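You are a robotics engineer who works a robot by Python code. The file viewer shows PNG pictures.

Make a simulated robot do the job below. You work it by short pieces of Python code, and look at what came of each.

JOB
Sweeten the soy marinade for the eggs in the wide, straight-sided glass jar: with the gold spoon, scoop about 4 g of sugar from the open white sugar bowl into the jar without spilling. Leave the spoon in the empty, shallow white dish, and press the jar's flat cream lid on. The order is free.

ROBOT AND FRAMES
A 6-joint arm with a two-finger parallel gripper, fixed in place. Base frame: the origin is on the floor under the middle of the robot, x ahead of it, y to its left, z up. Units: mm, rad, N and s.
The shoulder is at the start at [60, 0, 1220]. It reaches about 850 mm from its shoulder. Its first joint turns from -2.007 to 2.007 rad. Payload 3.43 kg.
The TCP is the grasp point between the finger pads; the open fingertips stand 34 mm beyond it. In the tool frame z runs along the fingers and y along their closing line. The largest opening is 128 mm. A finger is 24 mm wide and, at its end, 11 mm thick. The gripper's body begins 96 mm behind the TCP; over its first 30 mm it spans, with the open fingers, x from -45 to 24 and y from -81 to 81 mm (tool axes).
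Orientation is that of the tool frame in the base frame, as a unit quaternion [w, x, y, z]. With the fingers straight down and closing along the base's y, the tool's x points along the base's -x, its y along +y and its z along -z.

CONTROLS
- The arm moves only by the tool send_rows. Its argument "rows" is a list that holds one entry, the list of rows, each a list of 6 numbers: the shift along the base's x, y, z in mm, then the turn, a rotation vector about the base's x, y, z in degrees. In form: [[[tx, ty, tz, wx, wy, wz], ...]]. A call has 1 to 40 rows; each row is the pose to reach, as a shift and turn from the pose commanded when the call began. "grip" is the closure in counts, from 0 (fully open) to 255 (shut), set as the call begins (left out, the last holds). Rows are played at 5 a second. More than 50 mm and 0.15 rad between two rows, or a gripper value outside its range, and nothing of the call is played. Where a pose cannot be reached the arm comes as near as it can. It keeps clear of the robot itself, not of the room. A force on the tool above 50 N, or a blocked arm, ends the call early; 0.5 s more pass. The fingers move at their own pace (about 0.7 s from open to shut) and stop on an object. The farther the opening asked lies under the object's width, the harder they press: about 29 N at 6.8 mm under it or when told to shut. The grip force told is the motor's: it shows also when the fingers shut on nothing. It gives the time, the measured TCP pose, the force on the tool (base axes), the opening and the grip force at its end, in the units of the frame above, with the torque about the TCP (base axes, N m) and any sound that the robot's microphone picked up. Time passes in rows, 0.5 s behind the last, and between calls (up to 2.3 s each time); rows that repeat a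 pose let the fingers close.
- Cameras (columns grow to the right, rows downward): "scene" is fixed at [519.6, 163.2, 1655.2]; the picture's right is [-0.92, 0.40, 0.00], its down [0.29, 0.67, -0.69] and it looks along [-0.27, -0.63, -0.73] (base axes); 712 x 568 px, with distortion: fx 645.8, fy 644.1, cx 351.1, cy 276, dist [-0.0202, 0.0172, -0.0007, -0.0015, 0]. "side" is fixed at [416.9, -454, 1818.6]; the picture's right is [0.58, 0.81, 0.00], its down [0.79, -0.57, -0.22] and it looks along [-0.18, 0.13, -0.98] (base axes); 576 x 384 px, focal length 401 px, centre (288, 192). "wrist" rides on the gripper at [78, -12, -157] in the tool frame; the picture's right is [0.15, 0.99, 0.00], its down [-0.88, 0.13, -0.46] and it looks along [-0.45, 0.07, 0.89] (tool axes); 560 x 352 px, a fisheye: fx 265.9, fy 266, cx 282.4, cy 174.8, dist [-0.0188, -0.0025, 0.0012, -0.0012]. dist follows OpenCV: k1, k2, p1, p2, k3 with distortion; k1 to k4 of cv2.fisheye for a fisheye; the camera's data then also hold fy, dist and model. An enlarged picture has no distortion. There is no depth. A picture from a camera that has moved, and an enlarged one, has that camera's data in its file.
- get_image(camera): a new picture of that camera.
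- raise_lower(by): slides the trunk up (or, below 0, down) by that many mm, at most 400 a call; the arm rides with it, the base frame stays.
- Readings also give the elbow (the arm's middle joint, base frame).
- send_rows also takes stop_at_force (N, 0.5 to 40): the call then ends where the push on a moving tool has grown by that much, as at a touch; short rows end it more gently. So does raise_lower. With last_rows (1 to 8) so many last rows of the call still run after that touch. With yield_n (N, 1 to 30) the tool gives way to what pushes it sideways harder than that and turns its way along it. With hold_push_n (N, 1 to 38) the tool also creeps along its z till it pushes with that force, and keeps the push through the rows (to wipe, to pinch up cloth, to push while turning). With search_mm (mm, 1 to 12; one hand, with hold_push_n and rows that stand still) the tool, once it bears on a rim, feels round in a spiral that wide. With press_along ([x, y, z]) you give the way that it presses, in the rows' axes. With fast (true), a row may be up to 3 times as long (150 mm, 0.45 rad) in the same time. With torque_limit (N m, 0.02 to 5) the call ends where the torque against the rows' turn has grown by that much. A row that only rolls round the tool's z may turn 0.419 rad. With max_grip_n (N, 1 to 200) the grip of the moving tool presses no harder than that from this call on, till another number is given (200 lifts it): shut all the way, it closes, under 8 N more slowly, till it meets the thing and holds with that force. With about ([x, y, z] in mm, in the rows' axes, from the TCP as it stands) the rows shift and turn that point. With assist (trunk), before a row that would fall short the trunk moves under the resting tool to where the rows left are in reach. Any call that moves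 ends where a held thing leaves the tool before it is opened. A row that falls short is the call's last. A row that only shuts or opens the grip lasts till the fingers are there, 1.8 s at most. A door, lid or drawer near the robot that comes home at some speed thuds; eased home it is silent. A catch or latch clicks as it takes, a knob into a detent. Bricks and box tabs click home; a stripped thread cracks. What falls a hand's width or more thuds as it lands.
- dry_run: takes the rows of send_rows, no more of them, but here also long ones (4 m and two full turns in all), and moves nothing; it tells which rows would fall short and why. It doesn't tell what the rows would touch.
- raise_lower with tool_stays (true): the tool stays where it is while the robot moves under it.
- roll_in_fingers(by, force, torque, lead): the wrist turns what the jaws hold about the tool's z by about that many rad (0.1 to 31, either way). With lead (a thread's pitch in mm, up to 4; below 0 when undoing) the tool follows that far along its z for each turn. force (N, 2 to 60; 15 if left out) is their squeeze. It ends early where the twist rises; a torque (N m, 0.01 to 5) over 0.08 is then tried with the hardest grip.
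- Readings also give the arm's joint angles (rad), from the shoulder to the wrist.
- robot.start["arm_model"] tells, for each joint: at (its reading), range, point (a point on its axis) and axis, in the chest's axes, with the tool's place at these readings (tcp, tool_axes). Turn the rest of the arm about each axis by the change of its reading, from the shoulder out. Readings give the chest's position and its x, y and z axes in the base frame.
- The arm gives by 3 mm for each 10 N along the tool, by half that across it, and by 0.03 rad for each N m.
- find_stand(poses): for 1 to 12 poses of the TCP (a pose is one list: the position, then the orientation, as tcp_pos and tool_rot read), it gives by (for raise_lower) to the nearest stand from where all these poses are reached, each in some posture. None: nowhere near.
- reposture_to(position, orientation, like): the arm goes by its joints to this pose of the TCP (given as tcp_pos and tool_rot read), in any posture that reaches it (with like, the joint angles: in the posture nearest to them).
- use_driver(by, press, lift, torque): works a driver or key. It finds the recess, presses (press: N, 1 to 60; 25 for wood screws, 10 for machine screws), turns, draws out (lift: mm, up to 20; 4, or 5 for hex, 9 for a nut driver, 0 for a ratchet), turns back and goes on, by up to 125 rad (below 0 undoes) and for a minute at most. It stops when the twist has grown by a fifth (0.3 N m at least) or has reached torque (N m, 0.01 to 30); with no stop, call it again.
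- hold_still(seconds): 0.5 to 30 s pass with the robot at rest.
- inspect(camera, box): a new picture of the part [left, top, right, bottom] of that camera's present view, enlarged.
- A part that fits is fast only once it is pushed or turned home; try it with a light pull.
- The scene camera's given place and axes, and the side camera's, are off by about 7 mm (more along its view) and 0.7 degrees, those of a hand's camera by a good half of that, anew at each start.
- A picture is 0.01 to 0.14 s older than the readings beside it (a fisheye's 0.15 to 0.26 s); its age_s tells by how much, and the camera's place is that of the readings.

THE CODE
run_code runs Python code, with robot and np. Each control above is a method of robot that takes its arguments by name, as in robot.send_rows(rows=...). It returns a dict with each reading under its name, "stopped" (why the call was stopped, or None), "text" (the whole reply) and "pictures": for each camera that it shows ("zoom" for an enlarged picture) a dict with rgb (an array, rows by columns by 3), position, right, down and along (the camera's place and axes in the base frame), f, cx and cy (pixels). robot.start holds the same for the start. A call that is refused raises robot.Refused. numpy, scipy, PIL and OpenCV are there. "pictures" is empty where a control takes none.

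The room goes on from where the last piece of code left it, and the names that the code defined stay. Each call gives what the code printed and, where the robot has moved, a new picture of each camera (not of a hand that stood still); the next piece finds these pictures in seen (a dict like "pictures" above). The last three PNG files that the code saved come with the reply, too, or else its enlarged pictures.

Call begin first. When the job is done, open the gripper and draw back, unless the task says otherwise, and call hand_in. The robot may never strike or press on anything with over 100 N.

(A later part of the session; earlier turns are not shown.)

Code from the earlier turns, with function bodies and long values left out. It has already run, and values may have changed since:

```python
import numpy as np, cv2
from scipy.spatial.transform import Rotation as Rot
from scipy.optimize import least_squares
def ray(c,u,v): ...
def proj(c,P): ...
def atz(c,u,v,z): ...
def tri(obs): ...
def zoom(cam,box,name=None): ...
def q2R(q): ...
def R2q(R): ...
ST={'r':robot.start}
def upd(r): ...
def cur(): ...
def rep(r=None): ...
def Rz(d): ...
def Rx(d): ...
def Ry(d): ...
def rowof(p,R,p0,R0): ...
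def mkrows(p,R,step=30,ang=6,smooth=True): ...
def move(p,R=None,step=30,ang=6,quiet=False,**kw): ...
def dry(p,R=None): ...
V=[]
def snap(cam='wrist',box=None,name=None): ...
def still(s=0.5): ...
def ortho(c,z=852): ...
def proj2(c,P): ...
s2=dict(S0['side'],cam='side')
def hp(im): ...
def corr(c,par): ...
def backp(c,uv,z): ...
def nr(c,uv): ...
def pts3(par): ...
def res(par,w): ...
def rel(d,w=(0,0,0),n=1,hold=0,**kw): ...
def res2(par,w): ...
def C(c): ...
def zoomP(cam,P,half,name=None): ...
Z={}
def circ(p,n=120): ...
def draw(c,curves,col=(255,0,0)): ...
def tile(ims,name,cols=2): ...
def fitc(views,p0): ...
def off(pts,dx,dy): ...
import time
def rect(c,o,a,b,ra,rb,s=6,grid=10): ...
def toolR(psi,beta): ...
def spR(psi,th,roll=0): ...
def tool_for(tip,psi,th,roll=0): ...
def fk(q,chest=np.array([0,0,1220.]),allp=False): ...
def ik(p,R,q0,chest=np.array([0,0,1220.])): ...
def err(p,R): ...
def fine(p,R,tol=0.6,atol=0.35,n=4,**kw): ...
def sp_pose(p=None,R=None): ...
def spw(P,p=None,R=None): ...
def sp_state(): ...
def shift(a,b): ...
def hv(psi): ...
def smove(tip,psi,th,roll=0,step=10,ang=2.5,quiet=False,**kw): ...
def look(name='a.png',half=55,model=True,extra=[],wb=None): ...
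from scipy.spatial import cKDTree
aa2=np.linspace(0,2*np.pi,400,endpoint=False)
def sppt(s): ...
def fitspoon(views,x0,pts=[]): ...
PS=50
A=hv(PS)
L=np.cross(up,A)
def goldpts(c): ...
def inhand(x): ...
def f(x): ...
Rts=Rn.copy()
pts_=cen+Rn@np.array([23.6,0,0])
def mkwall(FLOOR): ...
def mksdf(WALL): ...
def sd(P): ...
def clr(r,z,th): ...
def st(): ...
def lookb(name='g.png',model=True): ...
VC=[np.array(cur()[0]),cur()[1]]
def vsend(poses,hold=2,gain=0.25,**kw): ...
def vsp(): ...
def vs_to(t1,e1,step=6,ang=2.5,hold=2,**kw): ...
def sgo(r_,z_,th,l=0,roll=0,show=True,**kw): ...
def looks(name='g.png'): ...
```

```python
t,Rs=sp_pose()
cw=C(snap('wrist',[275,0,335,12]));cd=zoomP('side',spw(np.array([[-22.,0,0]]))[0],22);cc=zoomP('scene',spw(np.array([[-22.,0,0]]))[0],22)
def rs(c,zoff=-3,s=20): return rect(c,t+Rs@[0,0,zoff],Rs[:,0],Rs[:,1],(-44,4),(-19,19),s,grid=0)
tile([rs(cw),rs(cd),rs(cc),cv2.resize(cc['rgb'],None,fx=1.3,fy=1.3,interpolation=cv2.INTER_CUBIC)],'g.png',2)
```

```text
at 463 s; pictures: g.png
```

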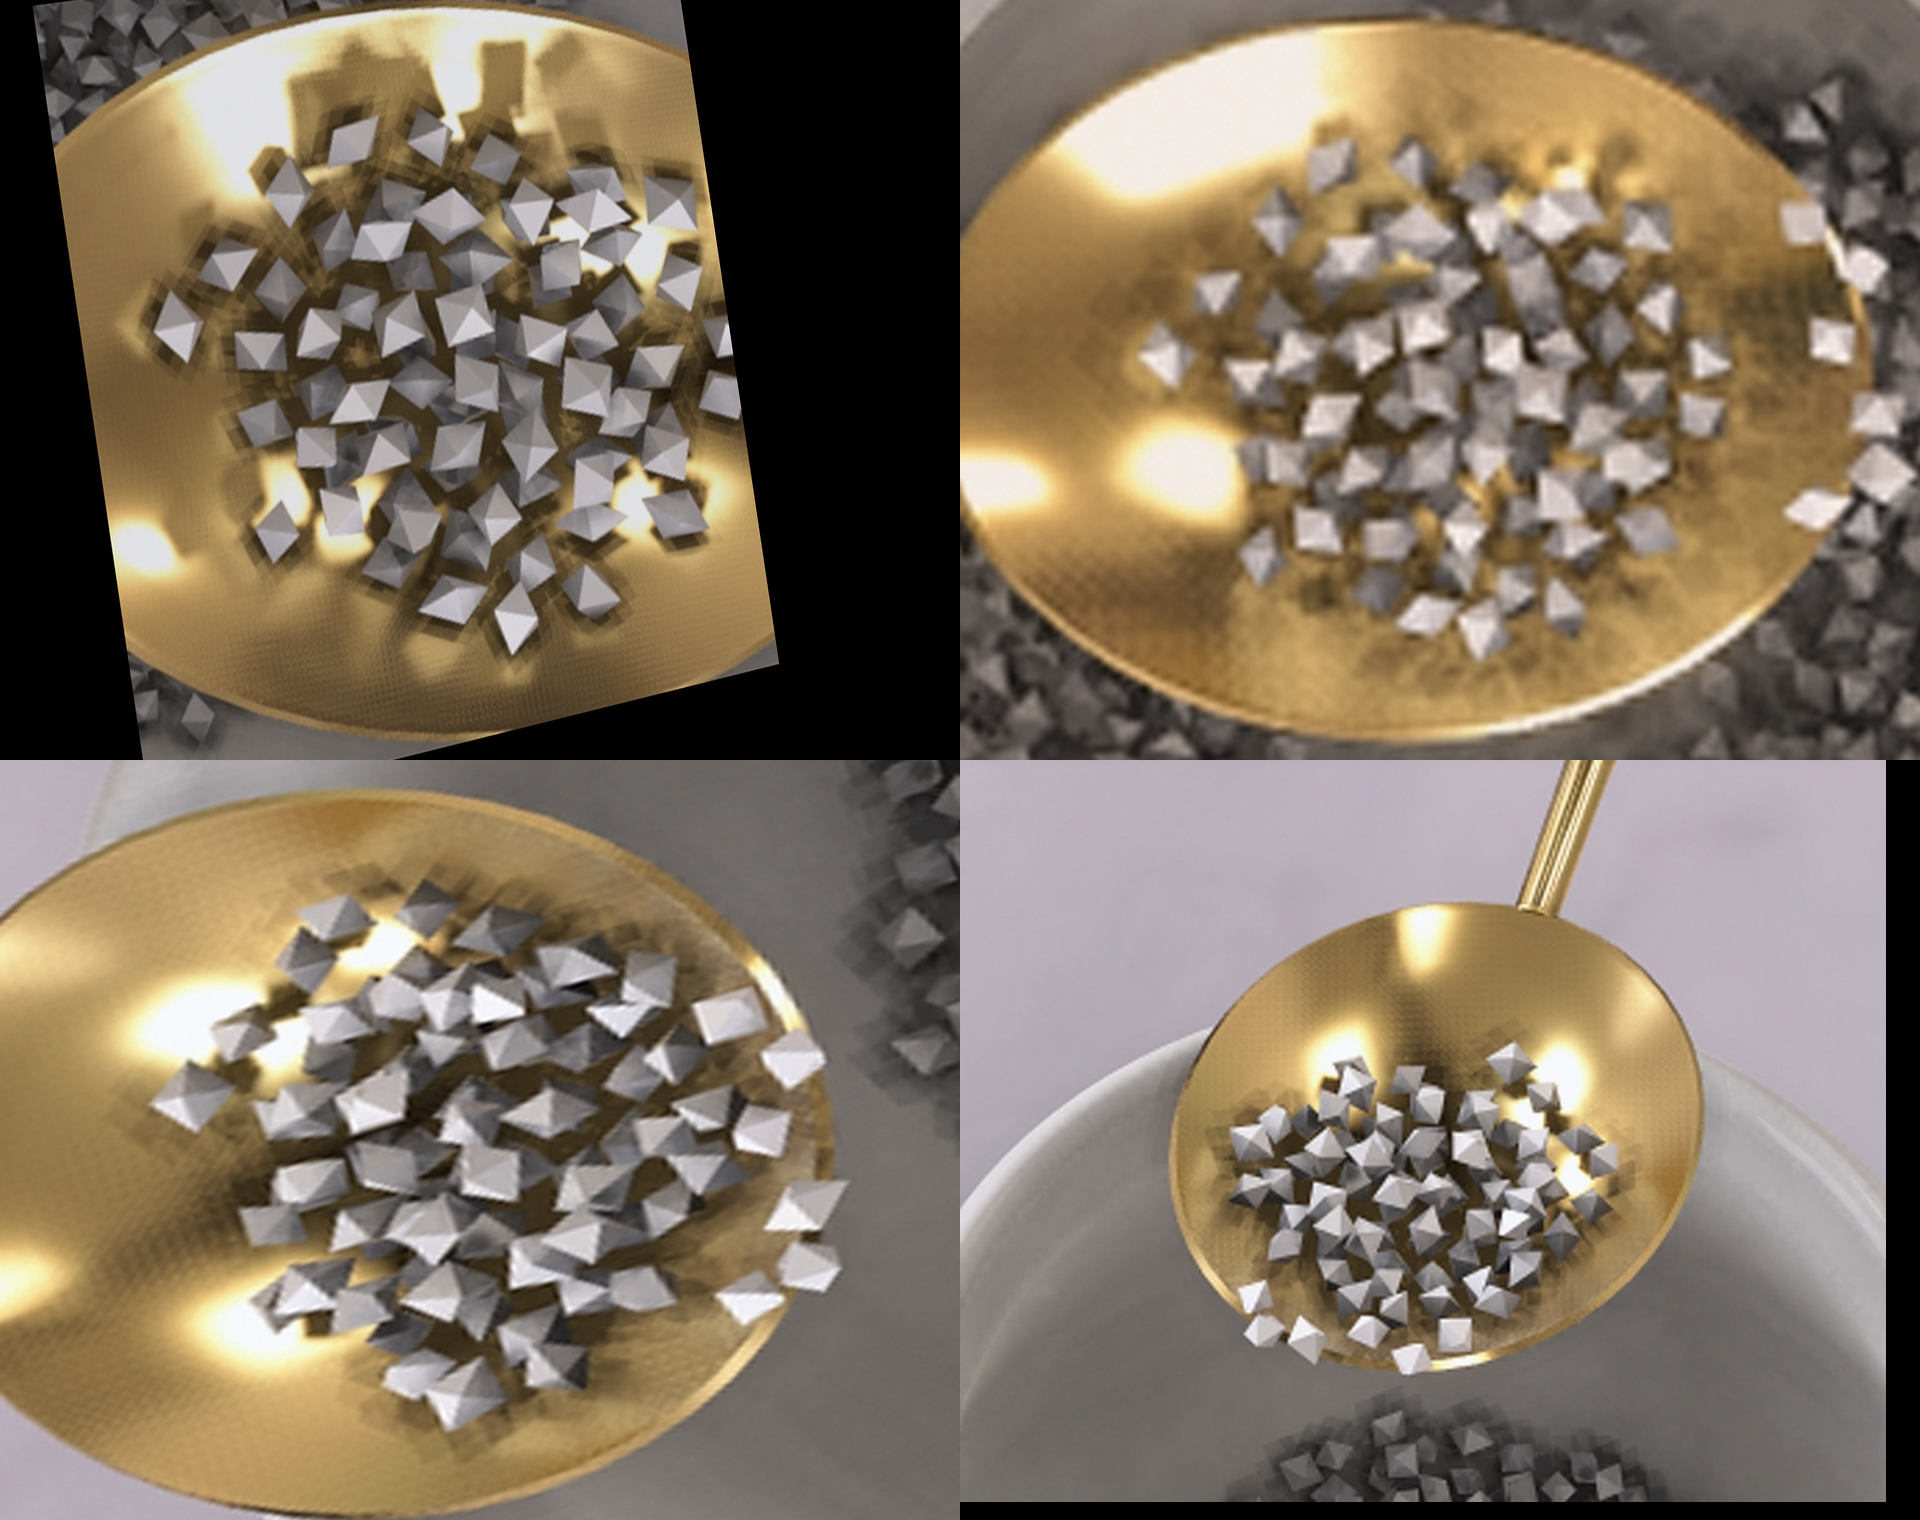

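```python
def unrect(c,u,v,zoff=-3,s=20):
    P=t+Rs@np.array([-44+u/s,19-v/s,zoff]);return (c,*proj2(c,P)[0])
def tri_s(obs):
    P,e=tri(obs);return (P-t)@Rs,e
# side (x-960), scene (y-760), wrist
M=[((1803,222),(728,1015),None),((1862,268),(793,1060),None),((1830,340),(762,1131),None),((1882,412),(805,1205),None),((1882,472),(810,1266),None),((1817,510),(750,1298),None),
((1165,355),(192,1097),(178,327)),((1217,292),(243,1036),(228,265)),((1276,220),(306,962),(289,192)),((1333,163),(338,915),(353,140)),((1412,162),(428,907),(428,137)),((1479,187),(498,930),(495,160)),
((1647,226),(648,978),(671,203)),((1660,307),(675,1055),(681,280)),((1708,356),(712,1107),(725,337)),((1703,415),(705,1170),(722,395)),((1648,531),(643,1290),(675,515)),((1563,606),(557,1365),(592,592)),((1484,634),(466,1397),(516,620)),((1427,614),(418,1377),(453,600)),((1381,590),(400,1335),(390,567)),
((1317,528),(315,1293),(343,513)),((1262,558),(285,1300),(278,533)),((1332,414),(310,1184),(360,402)),((1425,325),(375,1105),(465,315)),((1540,392),(492,1172),(587,387)),((1501,352),(470,1122),(543,342)),((1490,455),(435,1232),(530,447)),((1465,532),(435,1293),(497,517)),((1350,255),(338,1022),(381,240))]
Q=[]
for a,b,c in M:
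    ob=[unrect(cd,a[0]-960,a[1]),unrect(cc,b[0],b[1]-760)]
    P,e=tri_s(ob);Q.append(P);k2=((P[0]+23.6)/23.6)**2+(P[1]/18.1)**2
    print(P,e,'above surface',round(P[2]+7.3*(1-k2),1))
Q=np.array(Q);print(np.linalg.norm(Q[:6,None]-Q[None,:6],axis=2))
D=np.linalg.norm(Q[:,None]-Q[None],axis=2)+np.eye(len(Q))*99;print(D.min(1))
```

```text
[-1.46  7.28  3.06] [0.6, 0.6] above surface 2.8
[1.46 5.01 2.78] [0.5, 0.5] above surface 1.3
[-0.15  1.46  2.69] [0.5, 0.5] above surface 2.7
[ 2.45 -2.14  3.15] [0.6, 0.6] above surface 1.5
[ 2.46 -5.15  2.95] [0.5, 0.5] above surface 0.8
[-0.84 -6.9   2.55] [0.6, 0.6] above surface 2.0
[-33.99   1.73  -2.95] [0.5, 0.5] above surface 2.9
[-31.36   4.83  -2.84] [0.5, 0.5] above surface 3.1
[-28.45   8.47  -3.08] [0.5, 0.5] above surface 2.3
[-25.43  11.11  -1.68] [0.6, 0.6] above surface 2.8
[-21.59  11.32  -2.36] [0.6, 0.6] above surface 2.0
[-18.27  10.11  -2.55] [0.6, 0.6] above surface 2.1
[-9.76  7.97 -1.49] [0.6, 0.6] above surface 1.9
[-9.16  4.   -2.23] [0.5, 0.5] above surface 2.0
[-6.73  1.5  -1.65] [0.6, 0.6] above surface 1.9
[-6.93 -1.54 -1.45] [0.5, 0.5] above surface 2.2
[-9.62 -7.4  -1.03] [0.5, 0.5] above surface 2.5
[-13.86 -11.14  -0.99] [0.5, 0.5] above surface 2.3
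[-17.75 -12.6   -0.35] [0.6, 0.6] above surface 3.0
[-20.59 -11.63  -0.75] [0.5, 0.5] above surface 3.4
[-23.15 -10.07  -2.5 ] [0.6, 0.6] above surface 2.5
[-26.05  -7.41  -1.01] [0.4, 0.4] above surface 5.0
[-29.14  -8.41  -2.77] [0.6, 0.6] above surface 2.6
[-25.22  -1.8    0.02] [0.5, 0.5] above surface 7.2
[-20.43   2.44   1.55] [0.6, 0.6] above surface 8.6
[-14.71  -0.89   1.47] [0.5, 0.5] above surface 7.7
[-16.79   1.31   0.43] [0.6, 0.6] above surface 7.1
[-17.24  -3.93   1.68] [0.7, 0.7] above surface 8.1
[-18.71  -7.44   0.12] [0.8, 0.8] above surface 5.9
[-24.36   6.17  -0.5 ] [0.4, 0.4] above surface 5.9
[[ 0.    3.71  5.98 10.2  13.04 14.21]
 [ 3.71  0.    3.9   7.23 10.21 12.14]
 [ 5.98  3.9   0.    4.46  7.11  8.39]
 [10.2   7.23  4.46  0.    3.02  5.82]
 [13.04 10.21  7.11  3.02  0.    3.76]
 [14.21 12.14  8.39  5.82  3.76  0.  ]]
[3.71 3.71 3.9  3.02 3.02 3.76 4.07 4.07 4.24 3.91 3.54 3.54 4.08 3.54 3.05 3.05 5.65 4.2  3.03 3.03 3.47 3.7  3.7  5.76 3.97 3.2  3.2  3.96 4.11
 5.19]
at 463 s; pictures: none, as the robot has not moved
```

```python
WT={}
def weigh(key,n,tmax=230):
    t0=time.time();lst=WT.setdefault(key,[])
    for k in range(n):
        r=still(0.5);lst.append([r['mean force'][2],r['force'][2],np.array(r['torque'])@L])
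        if time.time()-t0>tmax: break
    a=np.array(lst);print(key,len(a),a.mean(0).round(4).tolist(),(a.std(0)/np.sqrt(len(a))).round(4).tolist(),round(time.time()-t0))
PW,RW=cur();print(PW,st(),'lever',(spw(np.array([[-19.,0,0]]))[0]-PW)@A)
weigh('load1',500)
print(np.corrcoef(np.array(WT['load1']).T))
```

```text
[ 237.7 -431.2  947. ] [ 17.67  -0.81 944.49  -8.16  49.91  -0.16] lever 113.1361580749914
load1 500 [-0.371, -0.4104, 0.0162] [0.0102, 0.0226, 0.0009] 230
[[ 1.   -0.01  0.07]
 [-0.01  1.    0.01]
 [ 0.07  0.01  1.  ]]
at 718 s; pictures: scene, wrist, side
```

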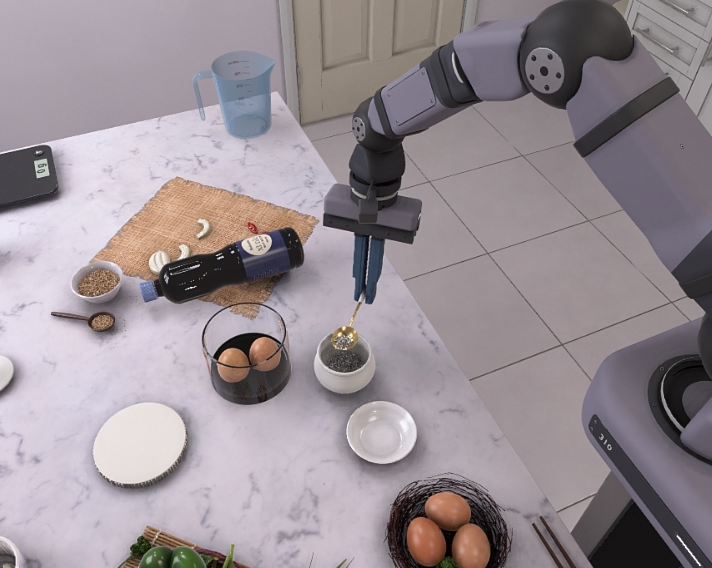

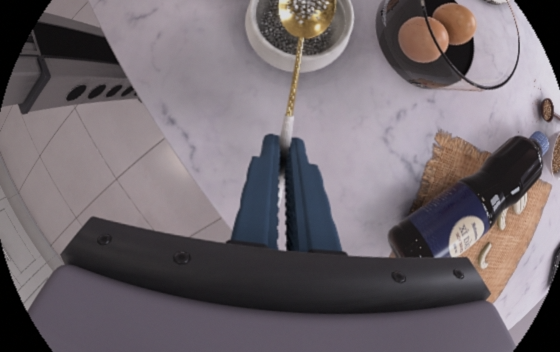

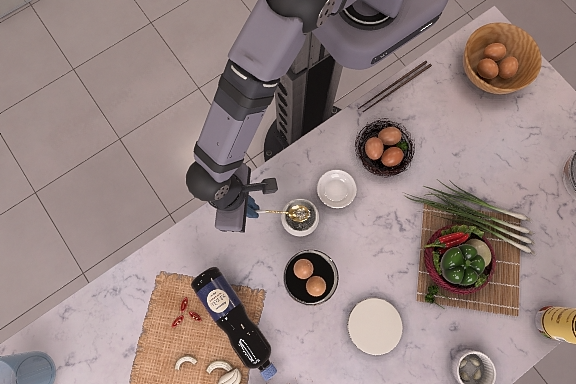

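```python
weigh('load1',500)
a=np.array(WT['load1'])
for i in range(0,len(a),125): print(i,a[i:i+125].mean(0).round(4).tolist())
print('block sigma',(a.std(0)/np.sqrt(125)).round(4).tolist())
cs=looks('g.png')
```

```text
load1 986 [-0.367, -0.4105, 0.0165] [0.0073, 0.0159, 0.0007] 230
0 [-0.378, -0.4024, 0.0158]
125 [-0.3457, -0.4328, 0.016]
250 [-0.3917, -0.3936, 0.0162]
375 [-0.3688, -0.4128, 0.0168]
500 [-0.3646, -0.3784, 0.019]
625 [-0.3516, -0.3944, 0.0131]
750 [-0.3818, -0.4224, 0.0209]
875 [-0.3526, -0.4523, 0.0136]
block sigma [0.0205, 0.0447, 0.0018]
at 966 s; pictures: scene, wrist, side, g.png
```

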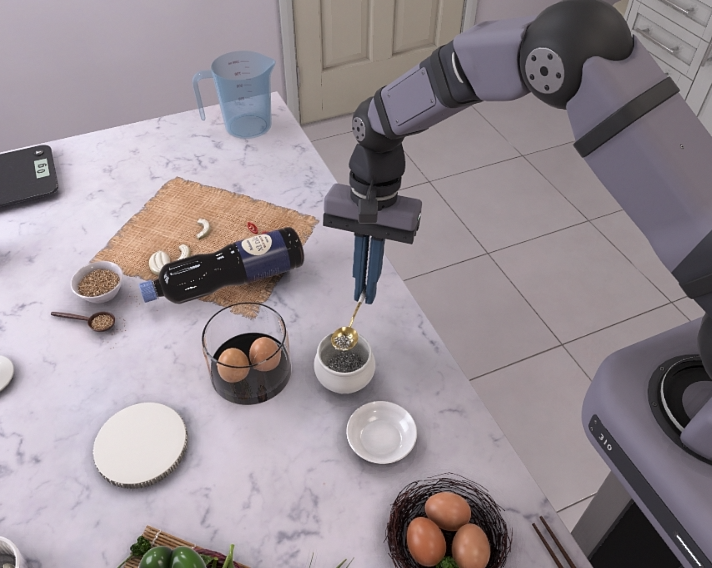

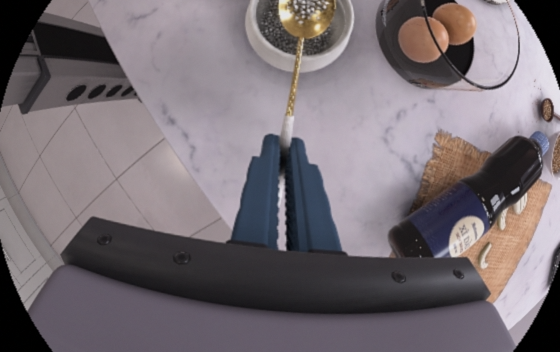

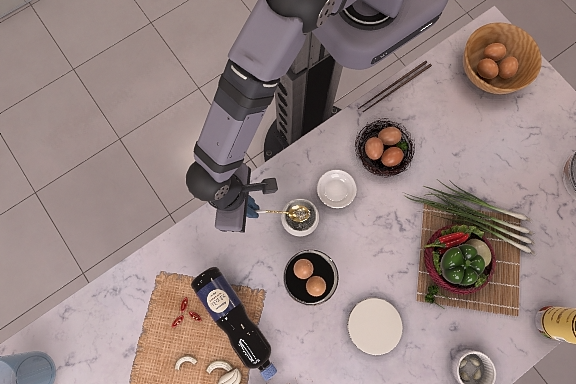

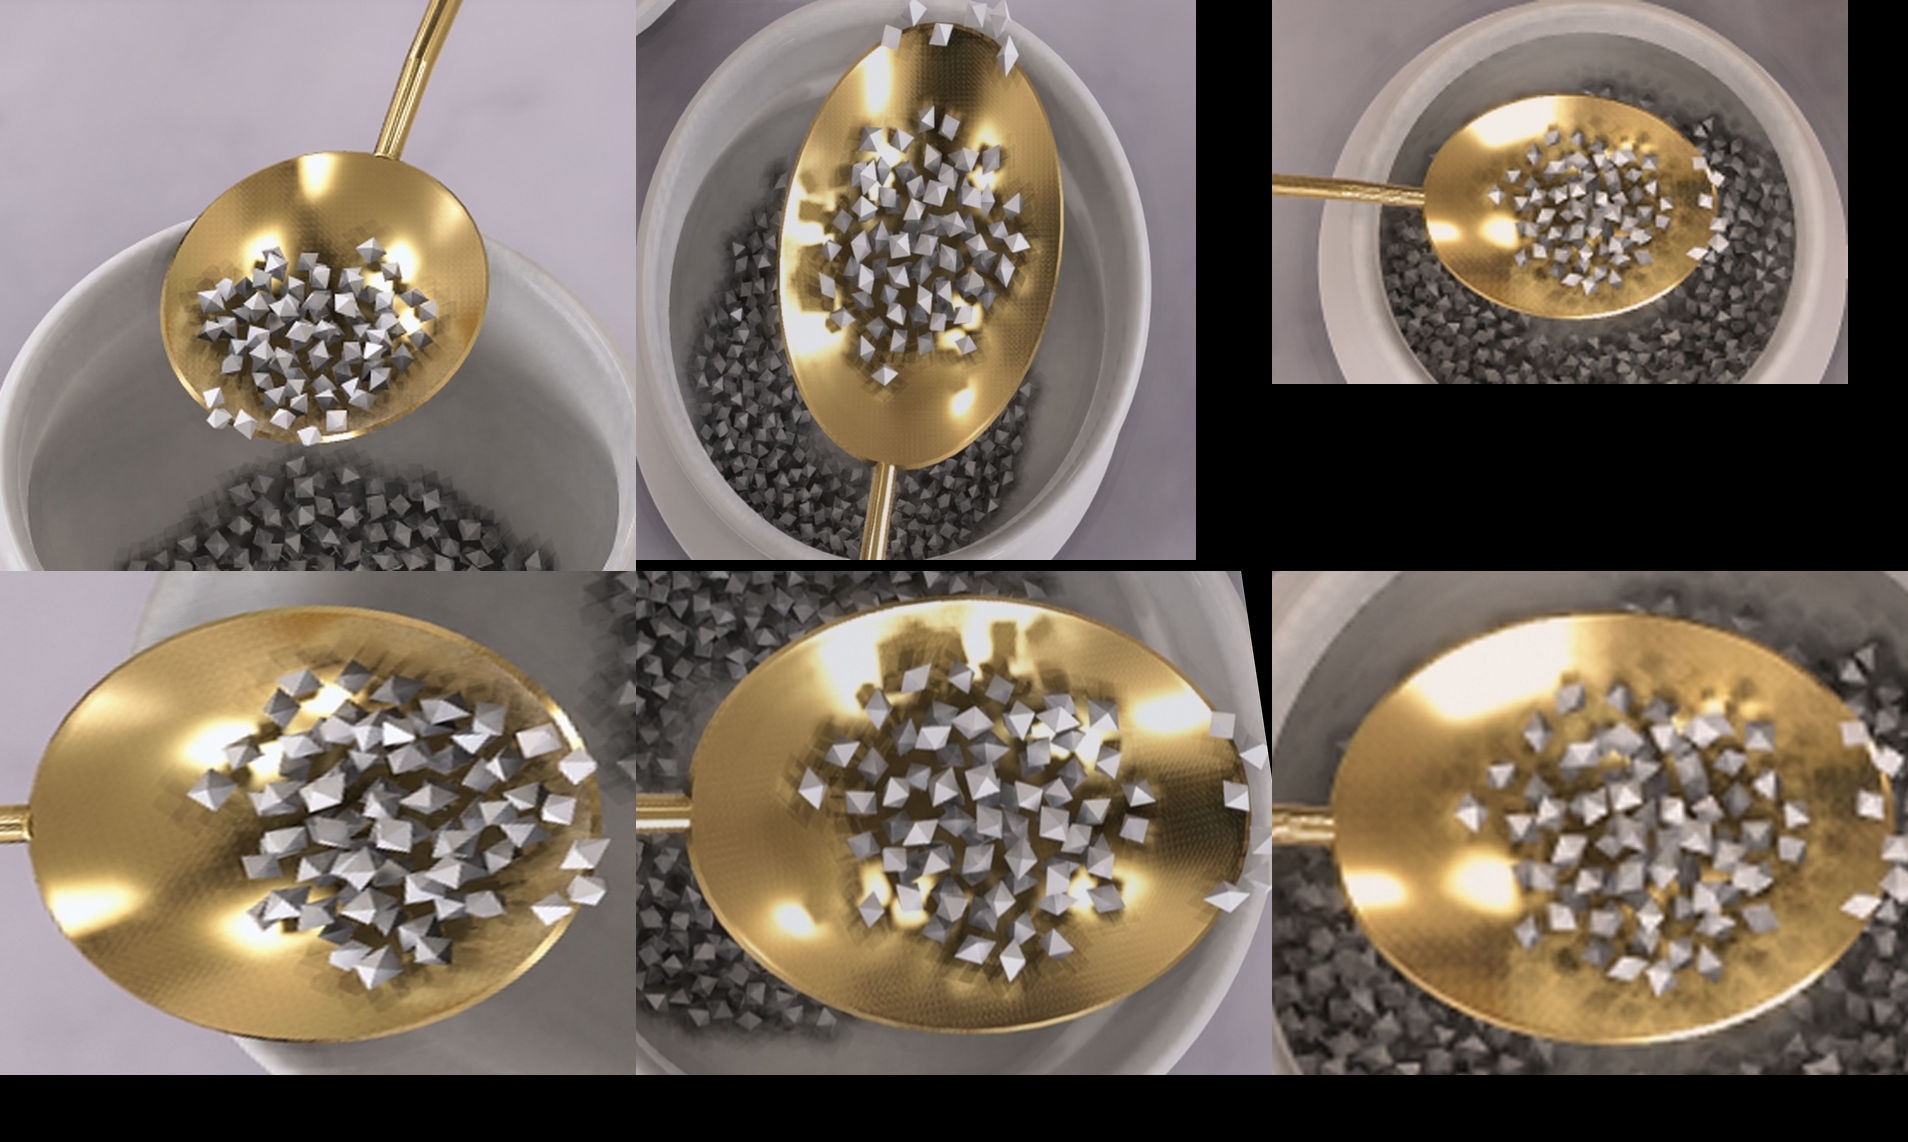

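```python
JC=np.array([435.8,-407.6,0]);DP=np.array([437,-381,0.])
zj=Z['jar']
print('egg tops',tri([(zj[0],287,838-571+12),(zj[1],317,245)]),tri([(zj[0],440,785-571+12),(zj[1],252,155)]))
# refresh in-hand pitch for the sag (about the grip point)
def refit(views,apply=True):
    global Rts,pts_
    gp=[goldpts(c) for c in views];g0=pts_+Rts@sppt(62);E=np.stack([-23.6+23.7*np.cos(aa2),18.2*np.sin(aa2),0*aa2],1)
    def pose(x):
        Rr=Ry(x[0]);return g0+Rr@(pts_-g0)+Rts@[x[1],0,0],Rr@Rts
    def f(x):
        p,R=pose(x);out=[]
        for k,(c,g) in enumerate(zip(views,gp)):
            P=c['p']+(p+E@R.T)@c['R'].T+x[2+2*k]*c['right']+x[3+2*k]*c['down']
            sc=np.mean((P-c['position'])@c['along'])/c['f'];uv=proj2(c,P)
            i=cKDTree(uv).query(g)[1];tt=uv[(i+1)%400]-uv[i-1];tt/=np.linalg.norm(tt,axis=1)[:,None];d=g-uv[i]
            out.append((d[:,0]*tt[:,1]-d[:,1]*tt[:,0])*sc)
        out.append(x[2:]*0.7);out.append(x[1:2]*1.0);return np.concatenate(out)
    s=least_squares(f,np.zeros(2+2*len(views)),loss='soft_l1',f_scale=0.4);print('refit',s.x,np.sqrt(np.mean(s.fun**2)))
    if apply: pts_,Rts=pose(s.x);print(pts_)
g0=pts_+Rts@sppt(62);Rr=Ry(-1.0);pts_=g0+Rr@(pts_-g0);Rts=Rr@Rts;print(pts_)
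p0,R0=cur()
print(robot.dry_run(rows=[[rowof(*tool_for(DP+[0,0,z_],PS,th),p0,R0) for z_,th in [(975,-7),(935,20),(925,50),(925,80)]]])['text'])
sgo(18,975,-7,step=4,hold=1)
vs_to(DP+[0,0,975],[PS,-7,0],step=5,hold=3);print(sp_state())
cs=looks('g.png')
```

```text
egg tops (array([ 457.1 , -408.63,  911.3 ]), [2.2, 2.2]) (array([ 410.59, -408.8 ,  912.16]), [2.4, 2.4])
[129.3    0.6   28.14]
every row is in reach
[ 18.63  -1.48 975.16  -7.04  49.73   0.42] F None T [-0.01, 0.05, 0.0] 5.7 
(array([ 437.44, -381.23,  974.62]), array([49.9 , -7.11, -0.  ]))
at 974 s; pictures: scene, wrist, side, g.png
```

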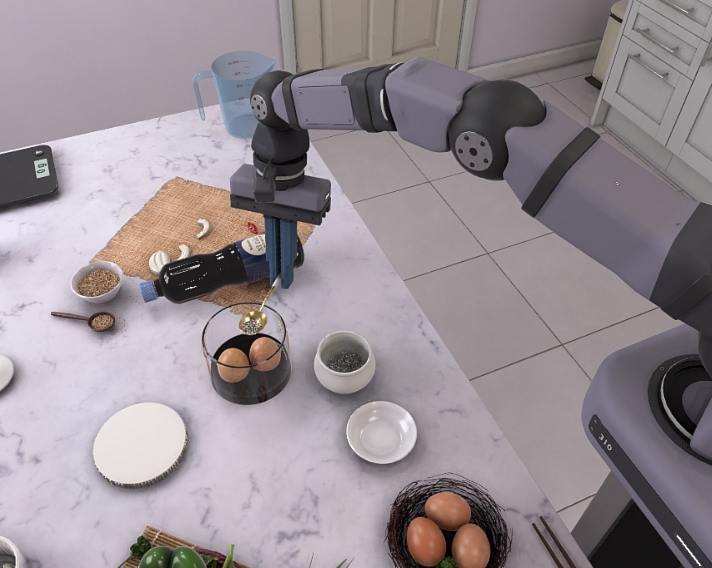

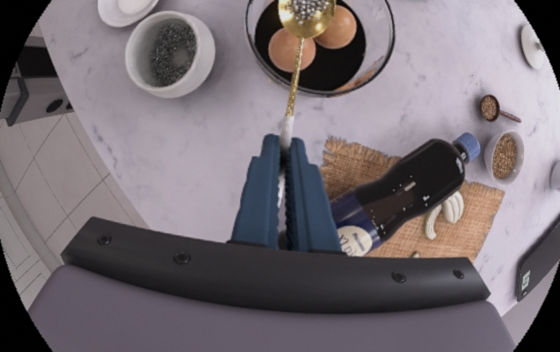

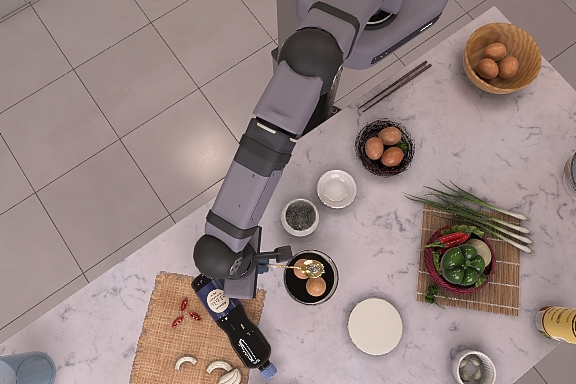

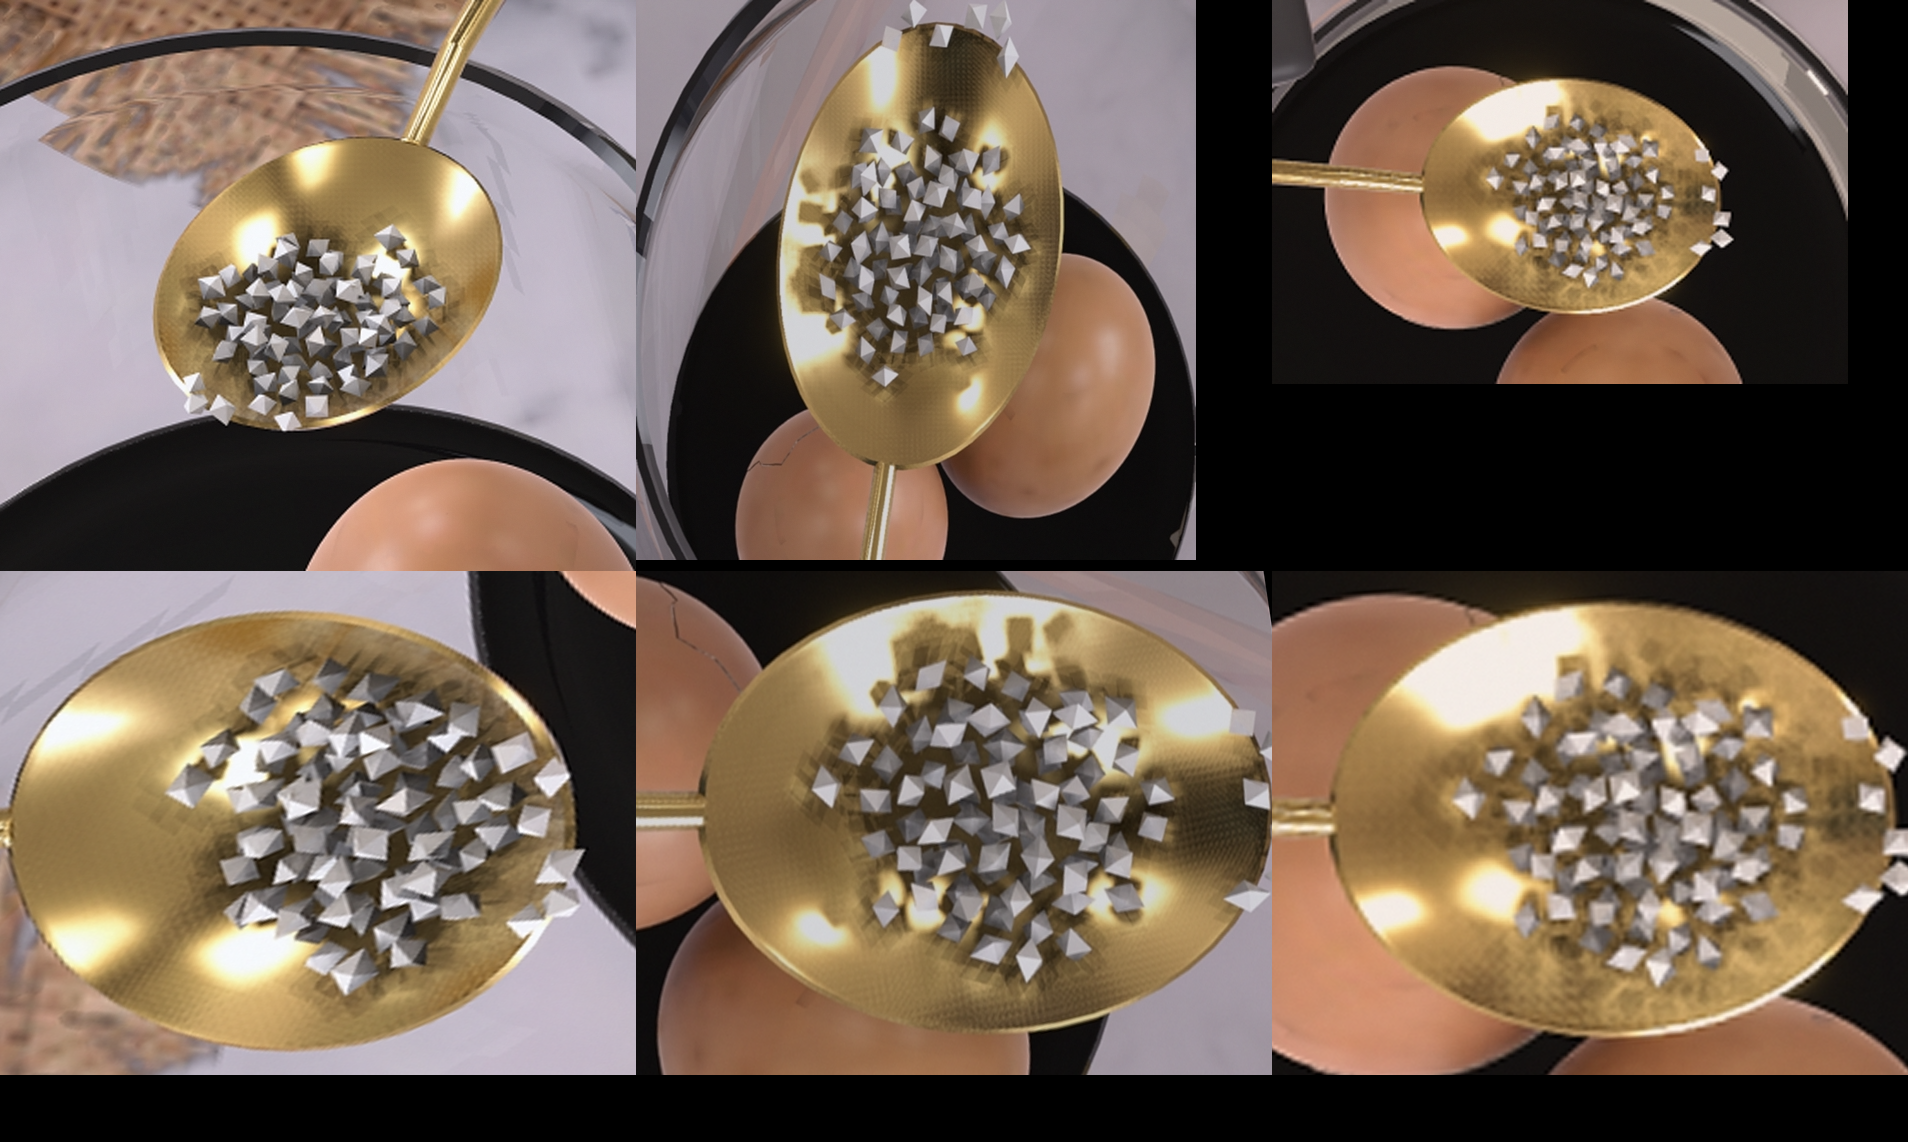

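```python
ims=[]
def pourpath(pl,pics=True):
    for z_,th in pl:
        r=vs_to(DP+[0,0,z_],[PS,th,0],step=3,ang=2,hold=2);print(*sp_state(),r['force'],r['finger_gap'],r['stopped'])
        if r['stopped'] or np.linalg.norm(r['force'])>3: break
        if pics and th>=20: ims.append(C(snap('wrist',[250,0,360,20]))['rgb'])
pourpath([(962,0),(948,10),(938,20),(929,30),(925,40),(925,50),(925,62),(925,76)])
tile(ims,'g.png',3)
```

```text
[ 436.75 -380.83  962.05] [50.08 -0.11  0.21] [0.1, -0.1, 0.2] 5.7 None
[ 436.   -381.96  947.58] [50.04  9.98 -0.27] [0.3, -0.1, 1.0] 5.7 None
[ 436.43 -381.63  936.79] [50.11 20.15  0.3 ] [-0.4, 0.0, -0.2] 5.7 None
[ 437.04 -380.7   930.93] [49.81 30.05 -0.3 ] [0.8, 0.4, -0.9] 5.7 None
[ 437.8  -380.96  923.83] [49.95 40.04  0.05] [0.5, -0.1, -1.0] 5.7 None
[ 438.03 -380.44  925.86] [50.01 49.95  0.37] [0.1, 0.6, 0.1] 5.7 None
[ 436.22 -380.62  924.36] [50.68 62.06  0.5 ] [1.0, -0.8, 0.0] 5.7 None
[ 436.83 -380.48  924.11] [49.23 76.09 -0.75] [0.1, -0.1, -0.8] 5.7 None
at 988 s; pictures: scene, wrist, side, g.png
```

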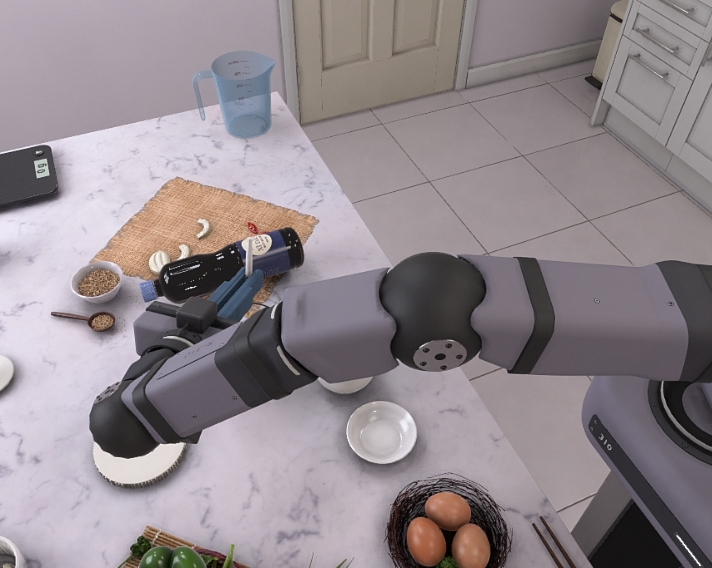

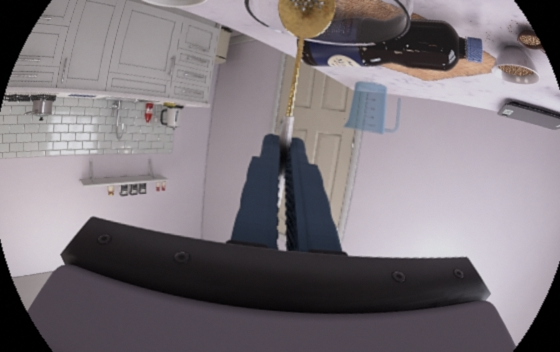

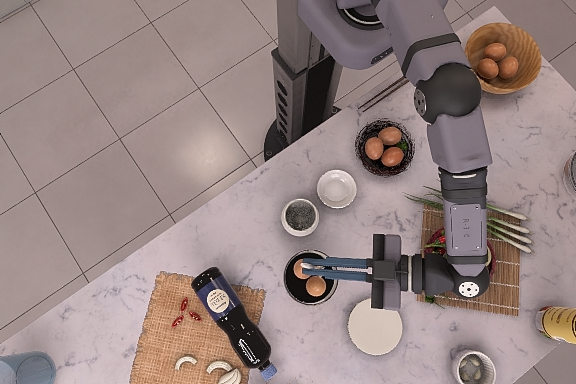

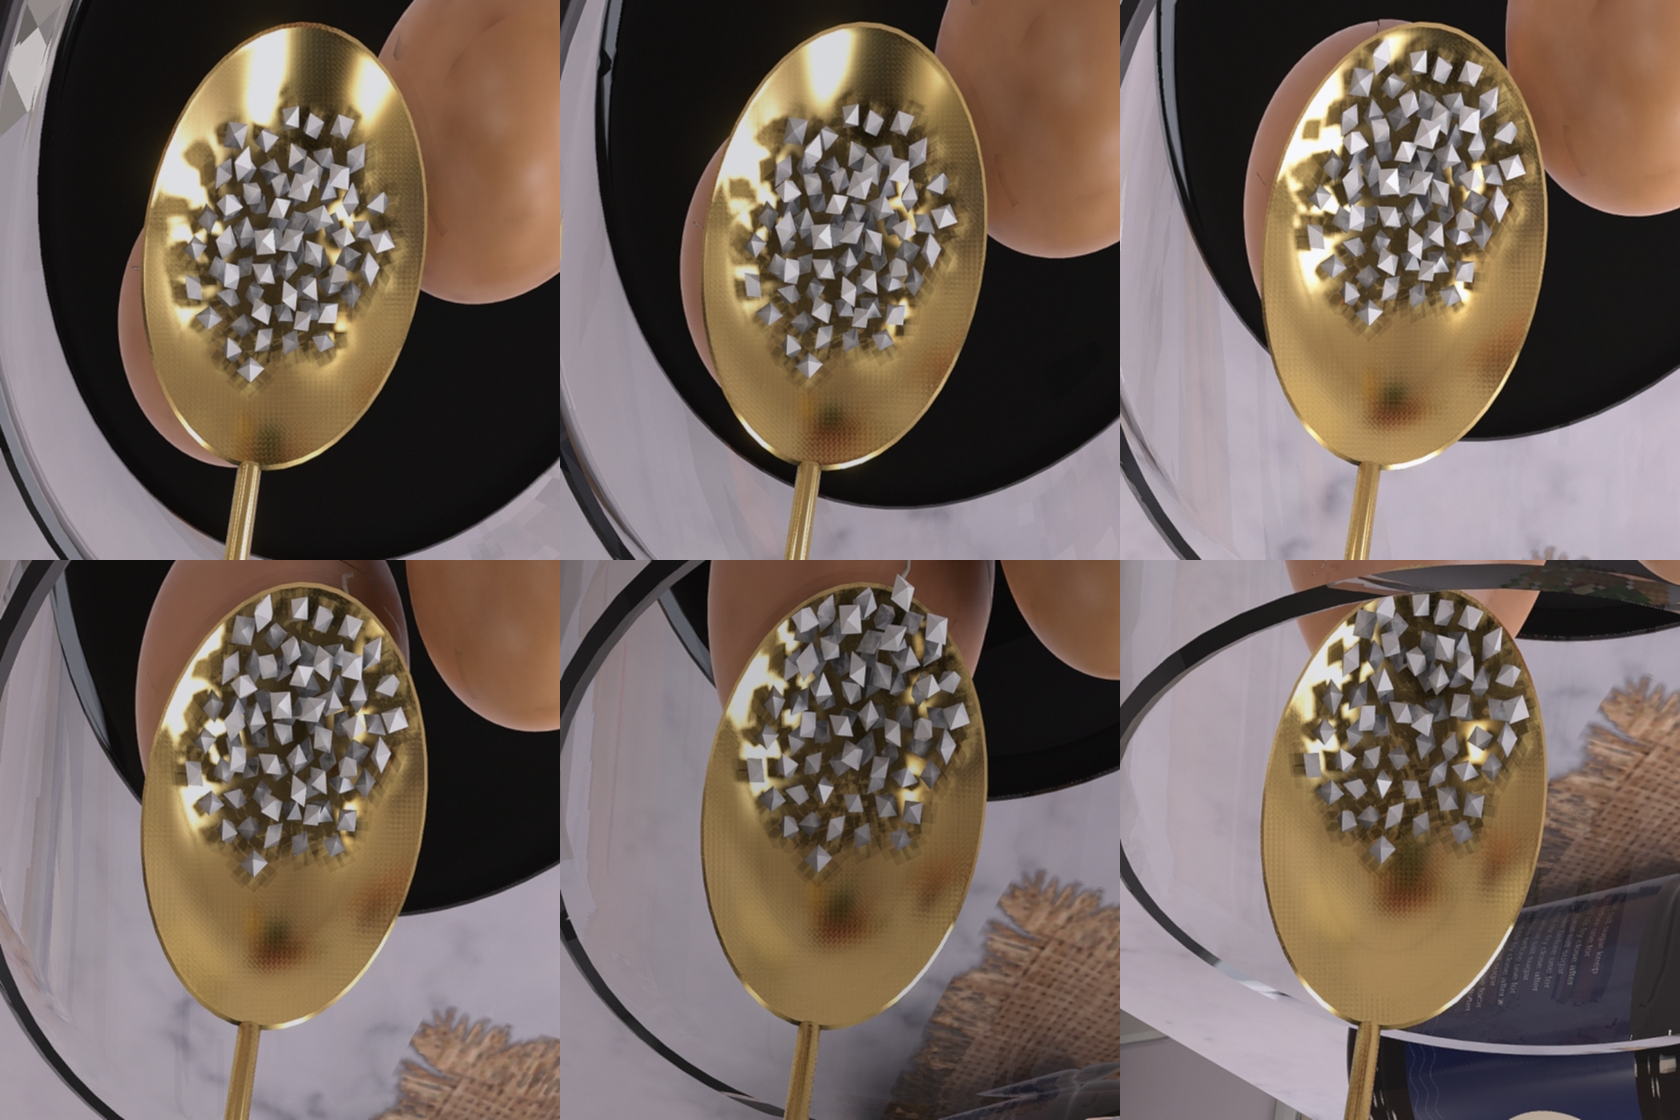

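```python
rep()
for psi in (55,65,75):
    q=ST['r']['joint angles'];print(psi)
    for th in (76,90,100,110):
        p,R=tool_for(DP+[0,0,925],psi,th);q,e=ik(p,R,q);pl=fk(q,allp=True)[2]
        print('  ',th,q,round(e,1),'wrist',pl[4].round(),'elbow',pl[2].round(),'cam',(p+R@[78,-12,-157]).round())
print('pepper',tri([(C(s2),460,265),(C(V[12]),465,40)]))
```

```text
t 987.9 tcp [429.1, -388.1, 1056.0] q [0.252, 0.729, 0.338, -0.539] F [0.1, -0.1, -0.8] T [-0.01, 0.03, -0.07] gap 5.7 29.1 j [0.372, 1.269, 0.0, 0.911, -1.141, 1.655, 2.251] stop None
55
   76 [ 0.36  1.19  0.    1.08 -1.19  1.56  2.3 ] 0.0 wrist [ 568. -193. 1131.] elbow [ 330. -103. 1298.] cam [ 520. -241. 1028.]
   90 [ 0.29  1.41  0.    0.85 -1.32  1.78  2.29] 0.0 wrist [ 593. -158. 1069.] elbow [ 346.  -85. 1233.] cam [ 531. -225.  986.]
   100 [ 0.25  1.64  0.    0.53 -1.46  1.93  2.17] 0.0 wrist [ 605. -141. 1020.] elbow [ 344.  -74. 1163.] cam [ 536. -218.  954.]
   110 [ 0.23  1.87  0.    0.23 -1.65  2.01  2.03] 7.5 wrist [ 598. -123.  974.] elbow [ 326.  -61. 1098.] cam [ 537. -217.  920.]
65
   76 [ 0.35  1.06  0.    1.35 -1.31  1.41  2.4 ] 0.0 wrist [ 534. -173. 1131.] elbow [ 320.  -95. 1334.] cam [ 494. -229. 1028.]
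   90 [ 0.27  1.24  0.    1.22 -1.4   1.64  2.47] 0.0 wrist [ 552. -135. 1069.] elbow [ 342.  -77. 1283.] cam [ 503. -211.  986.]
   100 [ 0.23  1.4   0.    1.07 -1.48  1.8   2.47] 0.0 wrist [ 561. -116. 1020.] elbow [ 351.  -67. 1236.] cam [ 506. -204.  954.]
   110 [ 0.2   1.59  0.    0.86 -1.59  1.95  2.41] 0.0 wrist [ 566. -105.  967.] elbow [ 350.  -60. 1179.] cam [ 507. -202.  920.]
75
   76 [ 0.35  0.96  0.    1.58 -1.47  1.28  2.51] 0.0 wrist [ 496. -160. 1131.] elbow [ 308.  -91. 1361.] cam [ 467. -221. 1028.]
   90 [ 0.26  1.13  0.    1.5  -1.54  1.53  2.63] 0.0 wrist [ 507. -118. 1069.] elbow [ 334.  -72. 1316.] cam [ 472. -202.  986.]
   100 [ 0.21  1.27  0.    1.4  -1.58  1.7   2.67] 0.0 wrist [ 513.  -98. 1020.] elbow [ 348.  -62. 1274.] cam [ 474. -194.  954.]
   110 [ 0.19  1.44  0.    1.25 -1.64  1.87  2.67] 0.0 wrist [516. -87. 967.] elbow [ 354.  -56. 1224.] cam [ 475. -192.  920.]
pepper (array([633.08, -88.9 , 805.46]), [5.8, 5.8])
at 988 s; pictures: none, as the robot has not moved
```

```python
DP=np.array([436,-387,0.]);ims=[]
r=vs_to(DP+[0,0,925],[72,76,0],step=3,ang=2);print(*sp_state(),r['force'],r['stopped']);rep()
for th in (86,94,102):
    r=vs_to(DP+[0,0,925],[72,th,0],step=3,ang=1.5,hold=3);print(r['tcp_pos'],sp_pose()[0],r['force'],r['stopped'],r['joint angles'])
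    ims.append(C(snap('wrist',[250,0,360,20]))['rgb'])
    if r['stopped']: break
tile(ims,'g.png',3)
```

```text
[ 436.48 -385.94  923.34] [71.37 75.97 -0.5 ] [0.6, 0.1, -1.1] None
t 992.0 tcp [432.2, -396.2, 1055.2] q [0.349, 0.652, 0.471, -0.481] F [0.6, 0.1, -1.1] T [-0.02, 0.0, 0.0] gap 5.7 29.1 j [0.36, 0.997, 0.0, 1.506, -1.424, 1.307, 2.478] stop None
[439.1, -375.5, 1057.0] [ 436.23 -387.39  925.23] [0.0, -0.1, -0.5] None [0.295, 1.108, 0.0, 1.447, -1.485, 1.48, 2.555]
[444.6, -357.9, 1054.5] [ 435.34 -386.48  925.62] [1.2, 0.3, -1.0] None [0.253, 1.213, 0.0, 1.381, -1.524, 1.618, 2.59]
Traceback (most recent call last):
  File "code51", line 5, in <module>
    r=vs_to(DP+[0,0,925],[72,th,0],step=3,ang=1.5,hold=3);print(r['tcp_pos'],sp_pose()[0],r['force'],r['stopped'],r['joint angles'])
  File "code38", line 16, in vs_to
    return vsend([tool_for(t0+(t1-t0)*i/n,*(e0+(e1-e0)*i/n)) for i in range(1,n+1)],hold,**kw)
  File "code38", line 6, in vsend
    r=upd(robot.send_rows(rows=[rows],**kw));p,R=cur()
          ~~~~~~~~~~~~~~~^^^^^^^^^^^^^^^^^^
Refused: the rows must be a list of 1 to 40 entries
at 996 s; pictures: scene, wrist, side, 1618_zoom.png, 1620_zoom.png
```

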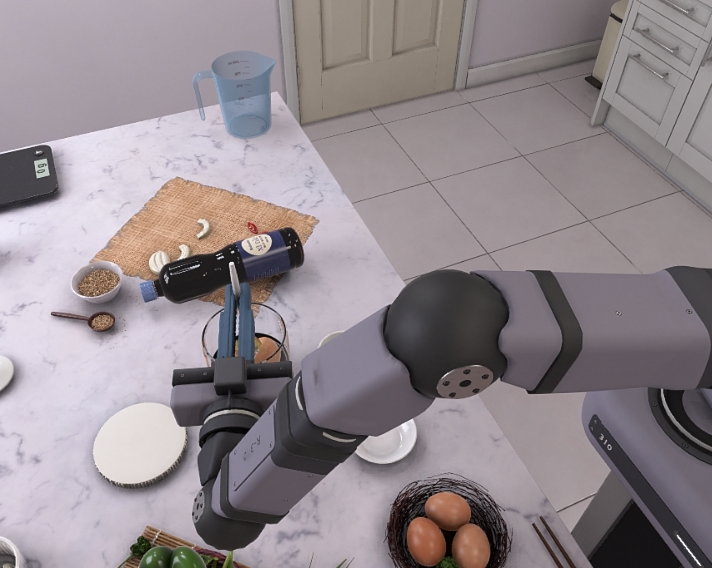

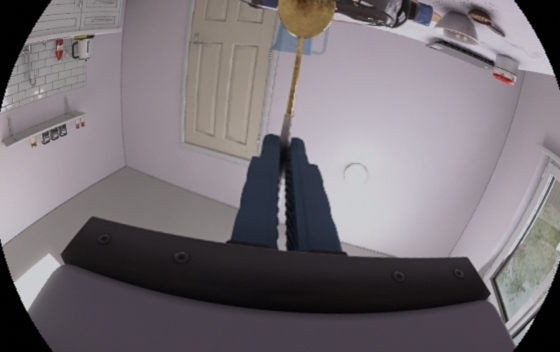

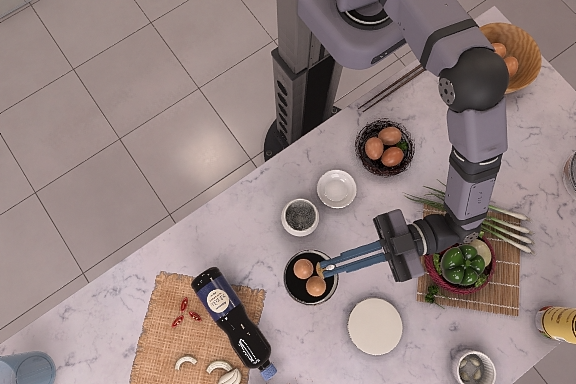

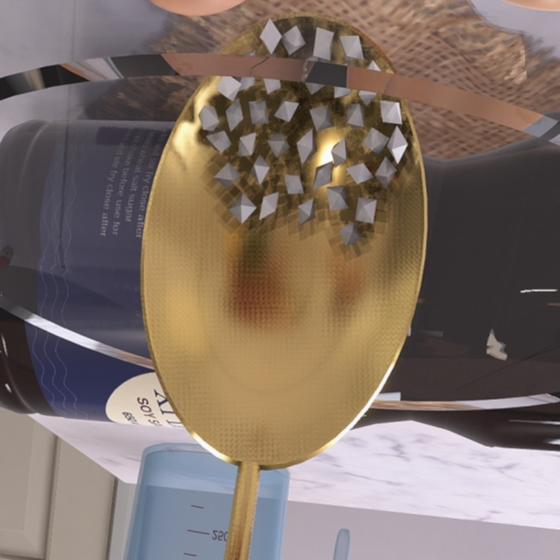

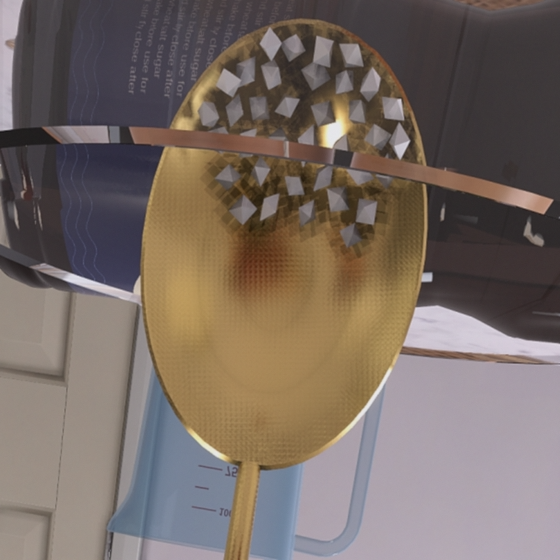

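```python
def vs_to(t1,e1,step=6,ang=2.5,hold=2,**kw):
    t0,Rs0_=sp_pose(VC[0],VC[1]);t1=np.array(t1,float);R1_=spR(*e1)
    rv=Rot.from_matrix(R1_@Rs0_.T).as_rotvec()
    assert np.degrees(np.linalg.norm(rv))<95
    n=int(max(1,np.ceil(np.linalg.norm(t1-t0)/step),np.ceil(np.degrees(np.linalg.norm(rv))/ang)));poses=[]
    for i in range(1,n+1):
        R=Rot.from_rotvec(rv*i/n).as_matrix()@Rs0_@Rts.T;poses.append((t0+(t1-t0)*i/n-R@pts_,R))
    return vsend(poses,hold,**kw)
ims=[]
for th in (101,107):
    r=vs_to(DP+[0,-1,926],[74,th,0],step=3,ang=1.5,hold=3);print(r['tcp_pos'],sp_pose()[0],r['force'],r['stopped'],r['joint angles'])
    ims.append(C(snap('wrist',[250,0,360,20]))['rgb'])
    if r['stopped']: break
tile(ims,'g.png',3)
```

```text
[448.9, -342.9, 1049.6] [ 436.79 -386.75  925.33] [-0.9, 0.6, -0.5] None [0.225, 1.295, 0.0, 1.358, -1.588, 1.717, 2.646]
[451.6, -330.6, 1045.8] [ 436.05 -386.92  927.06] [0.0, 0.7, 0.6] None [0.209, 1.393, 0.0, 1.271, -1.621, 1.819, 2.649]
at 1000 s; pictures: scene, wrist, side, g.png
```

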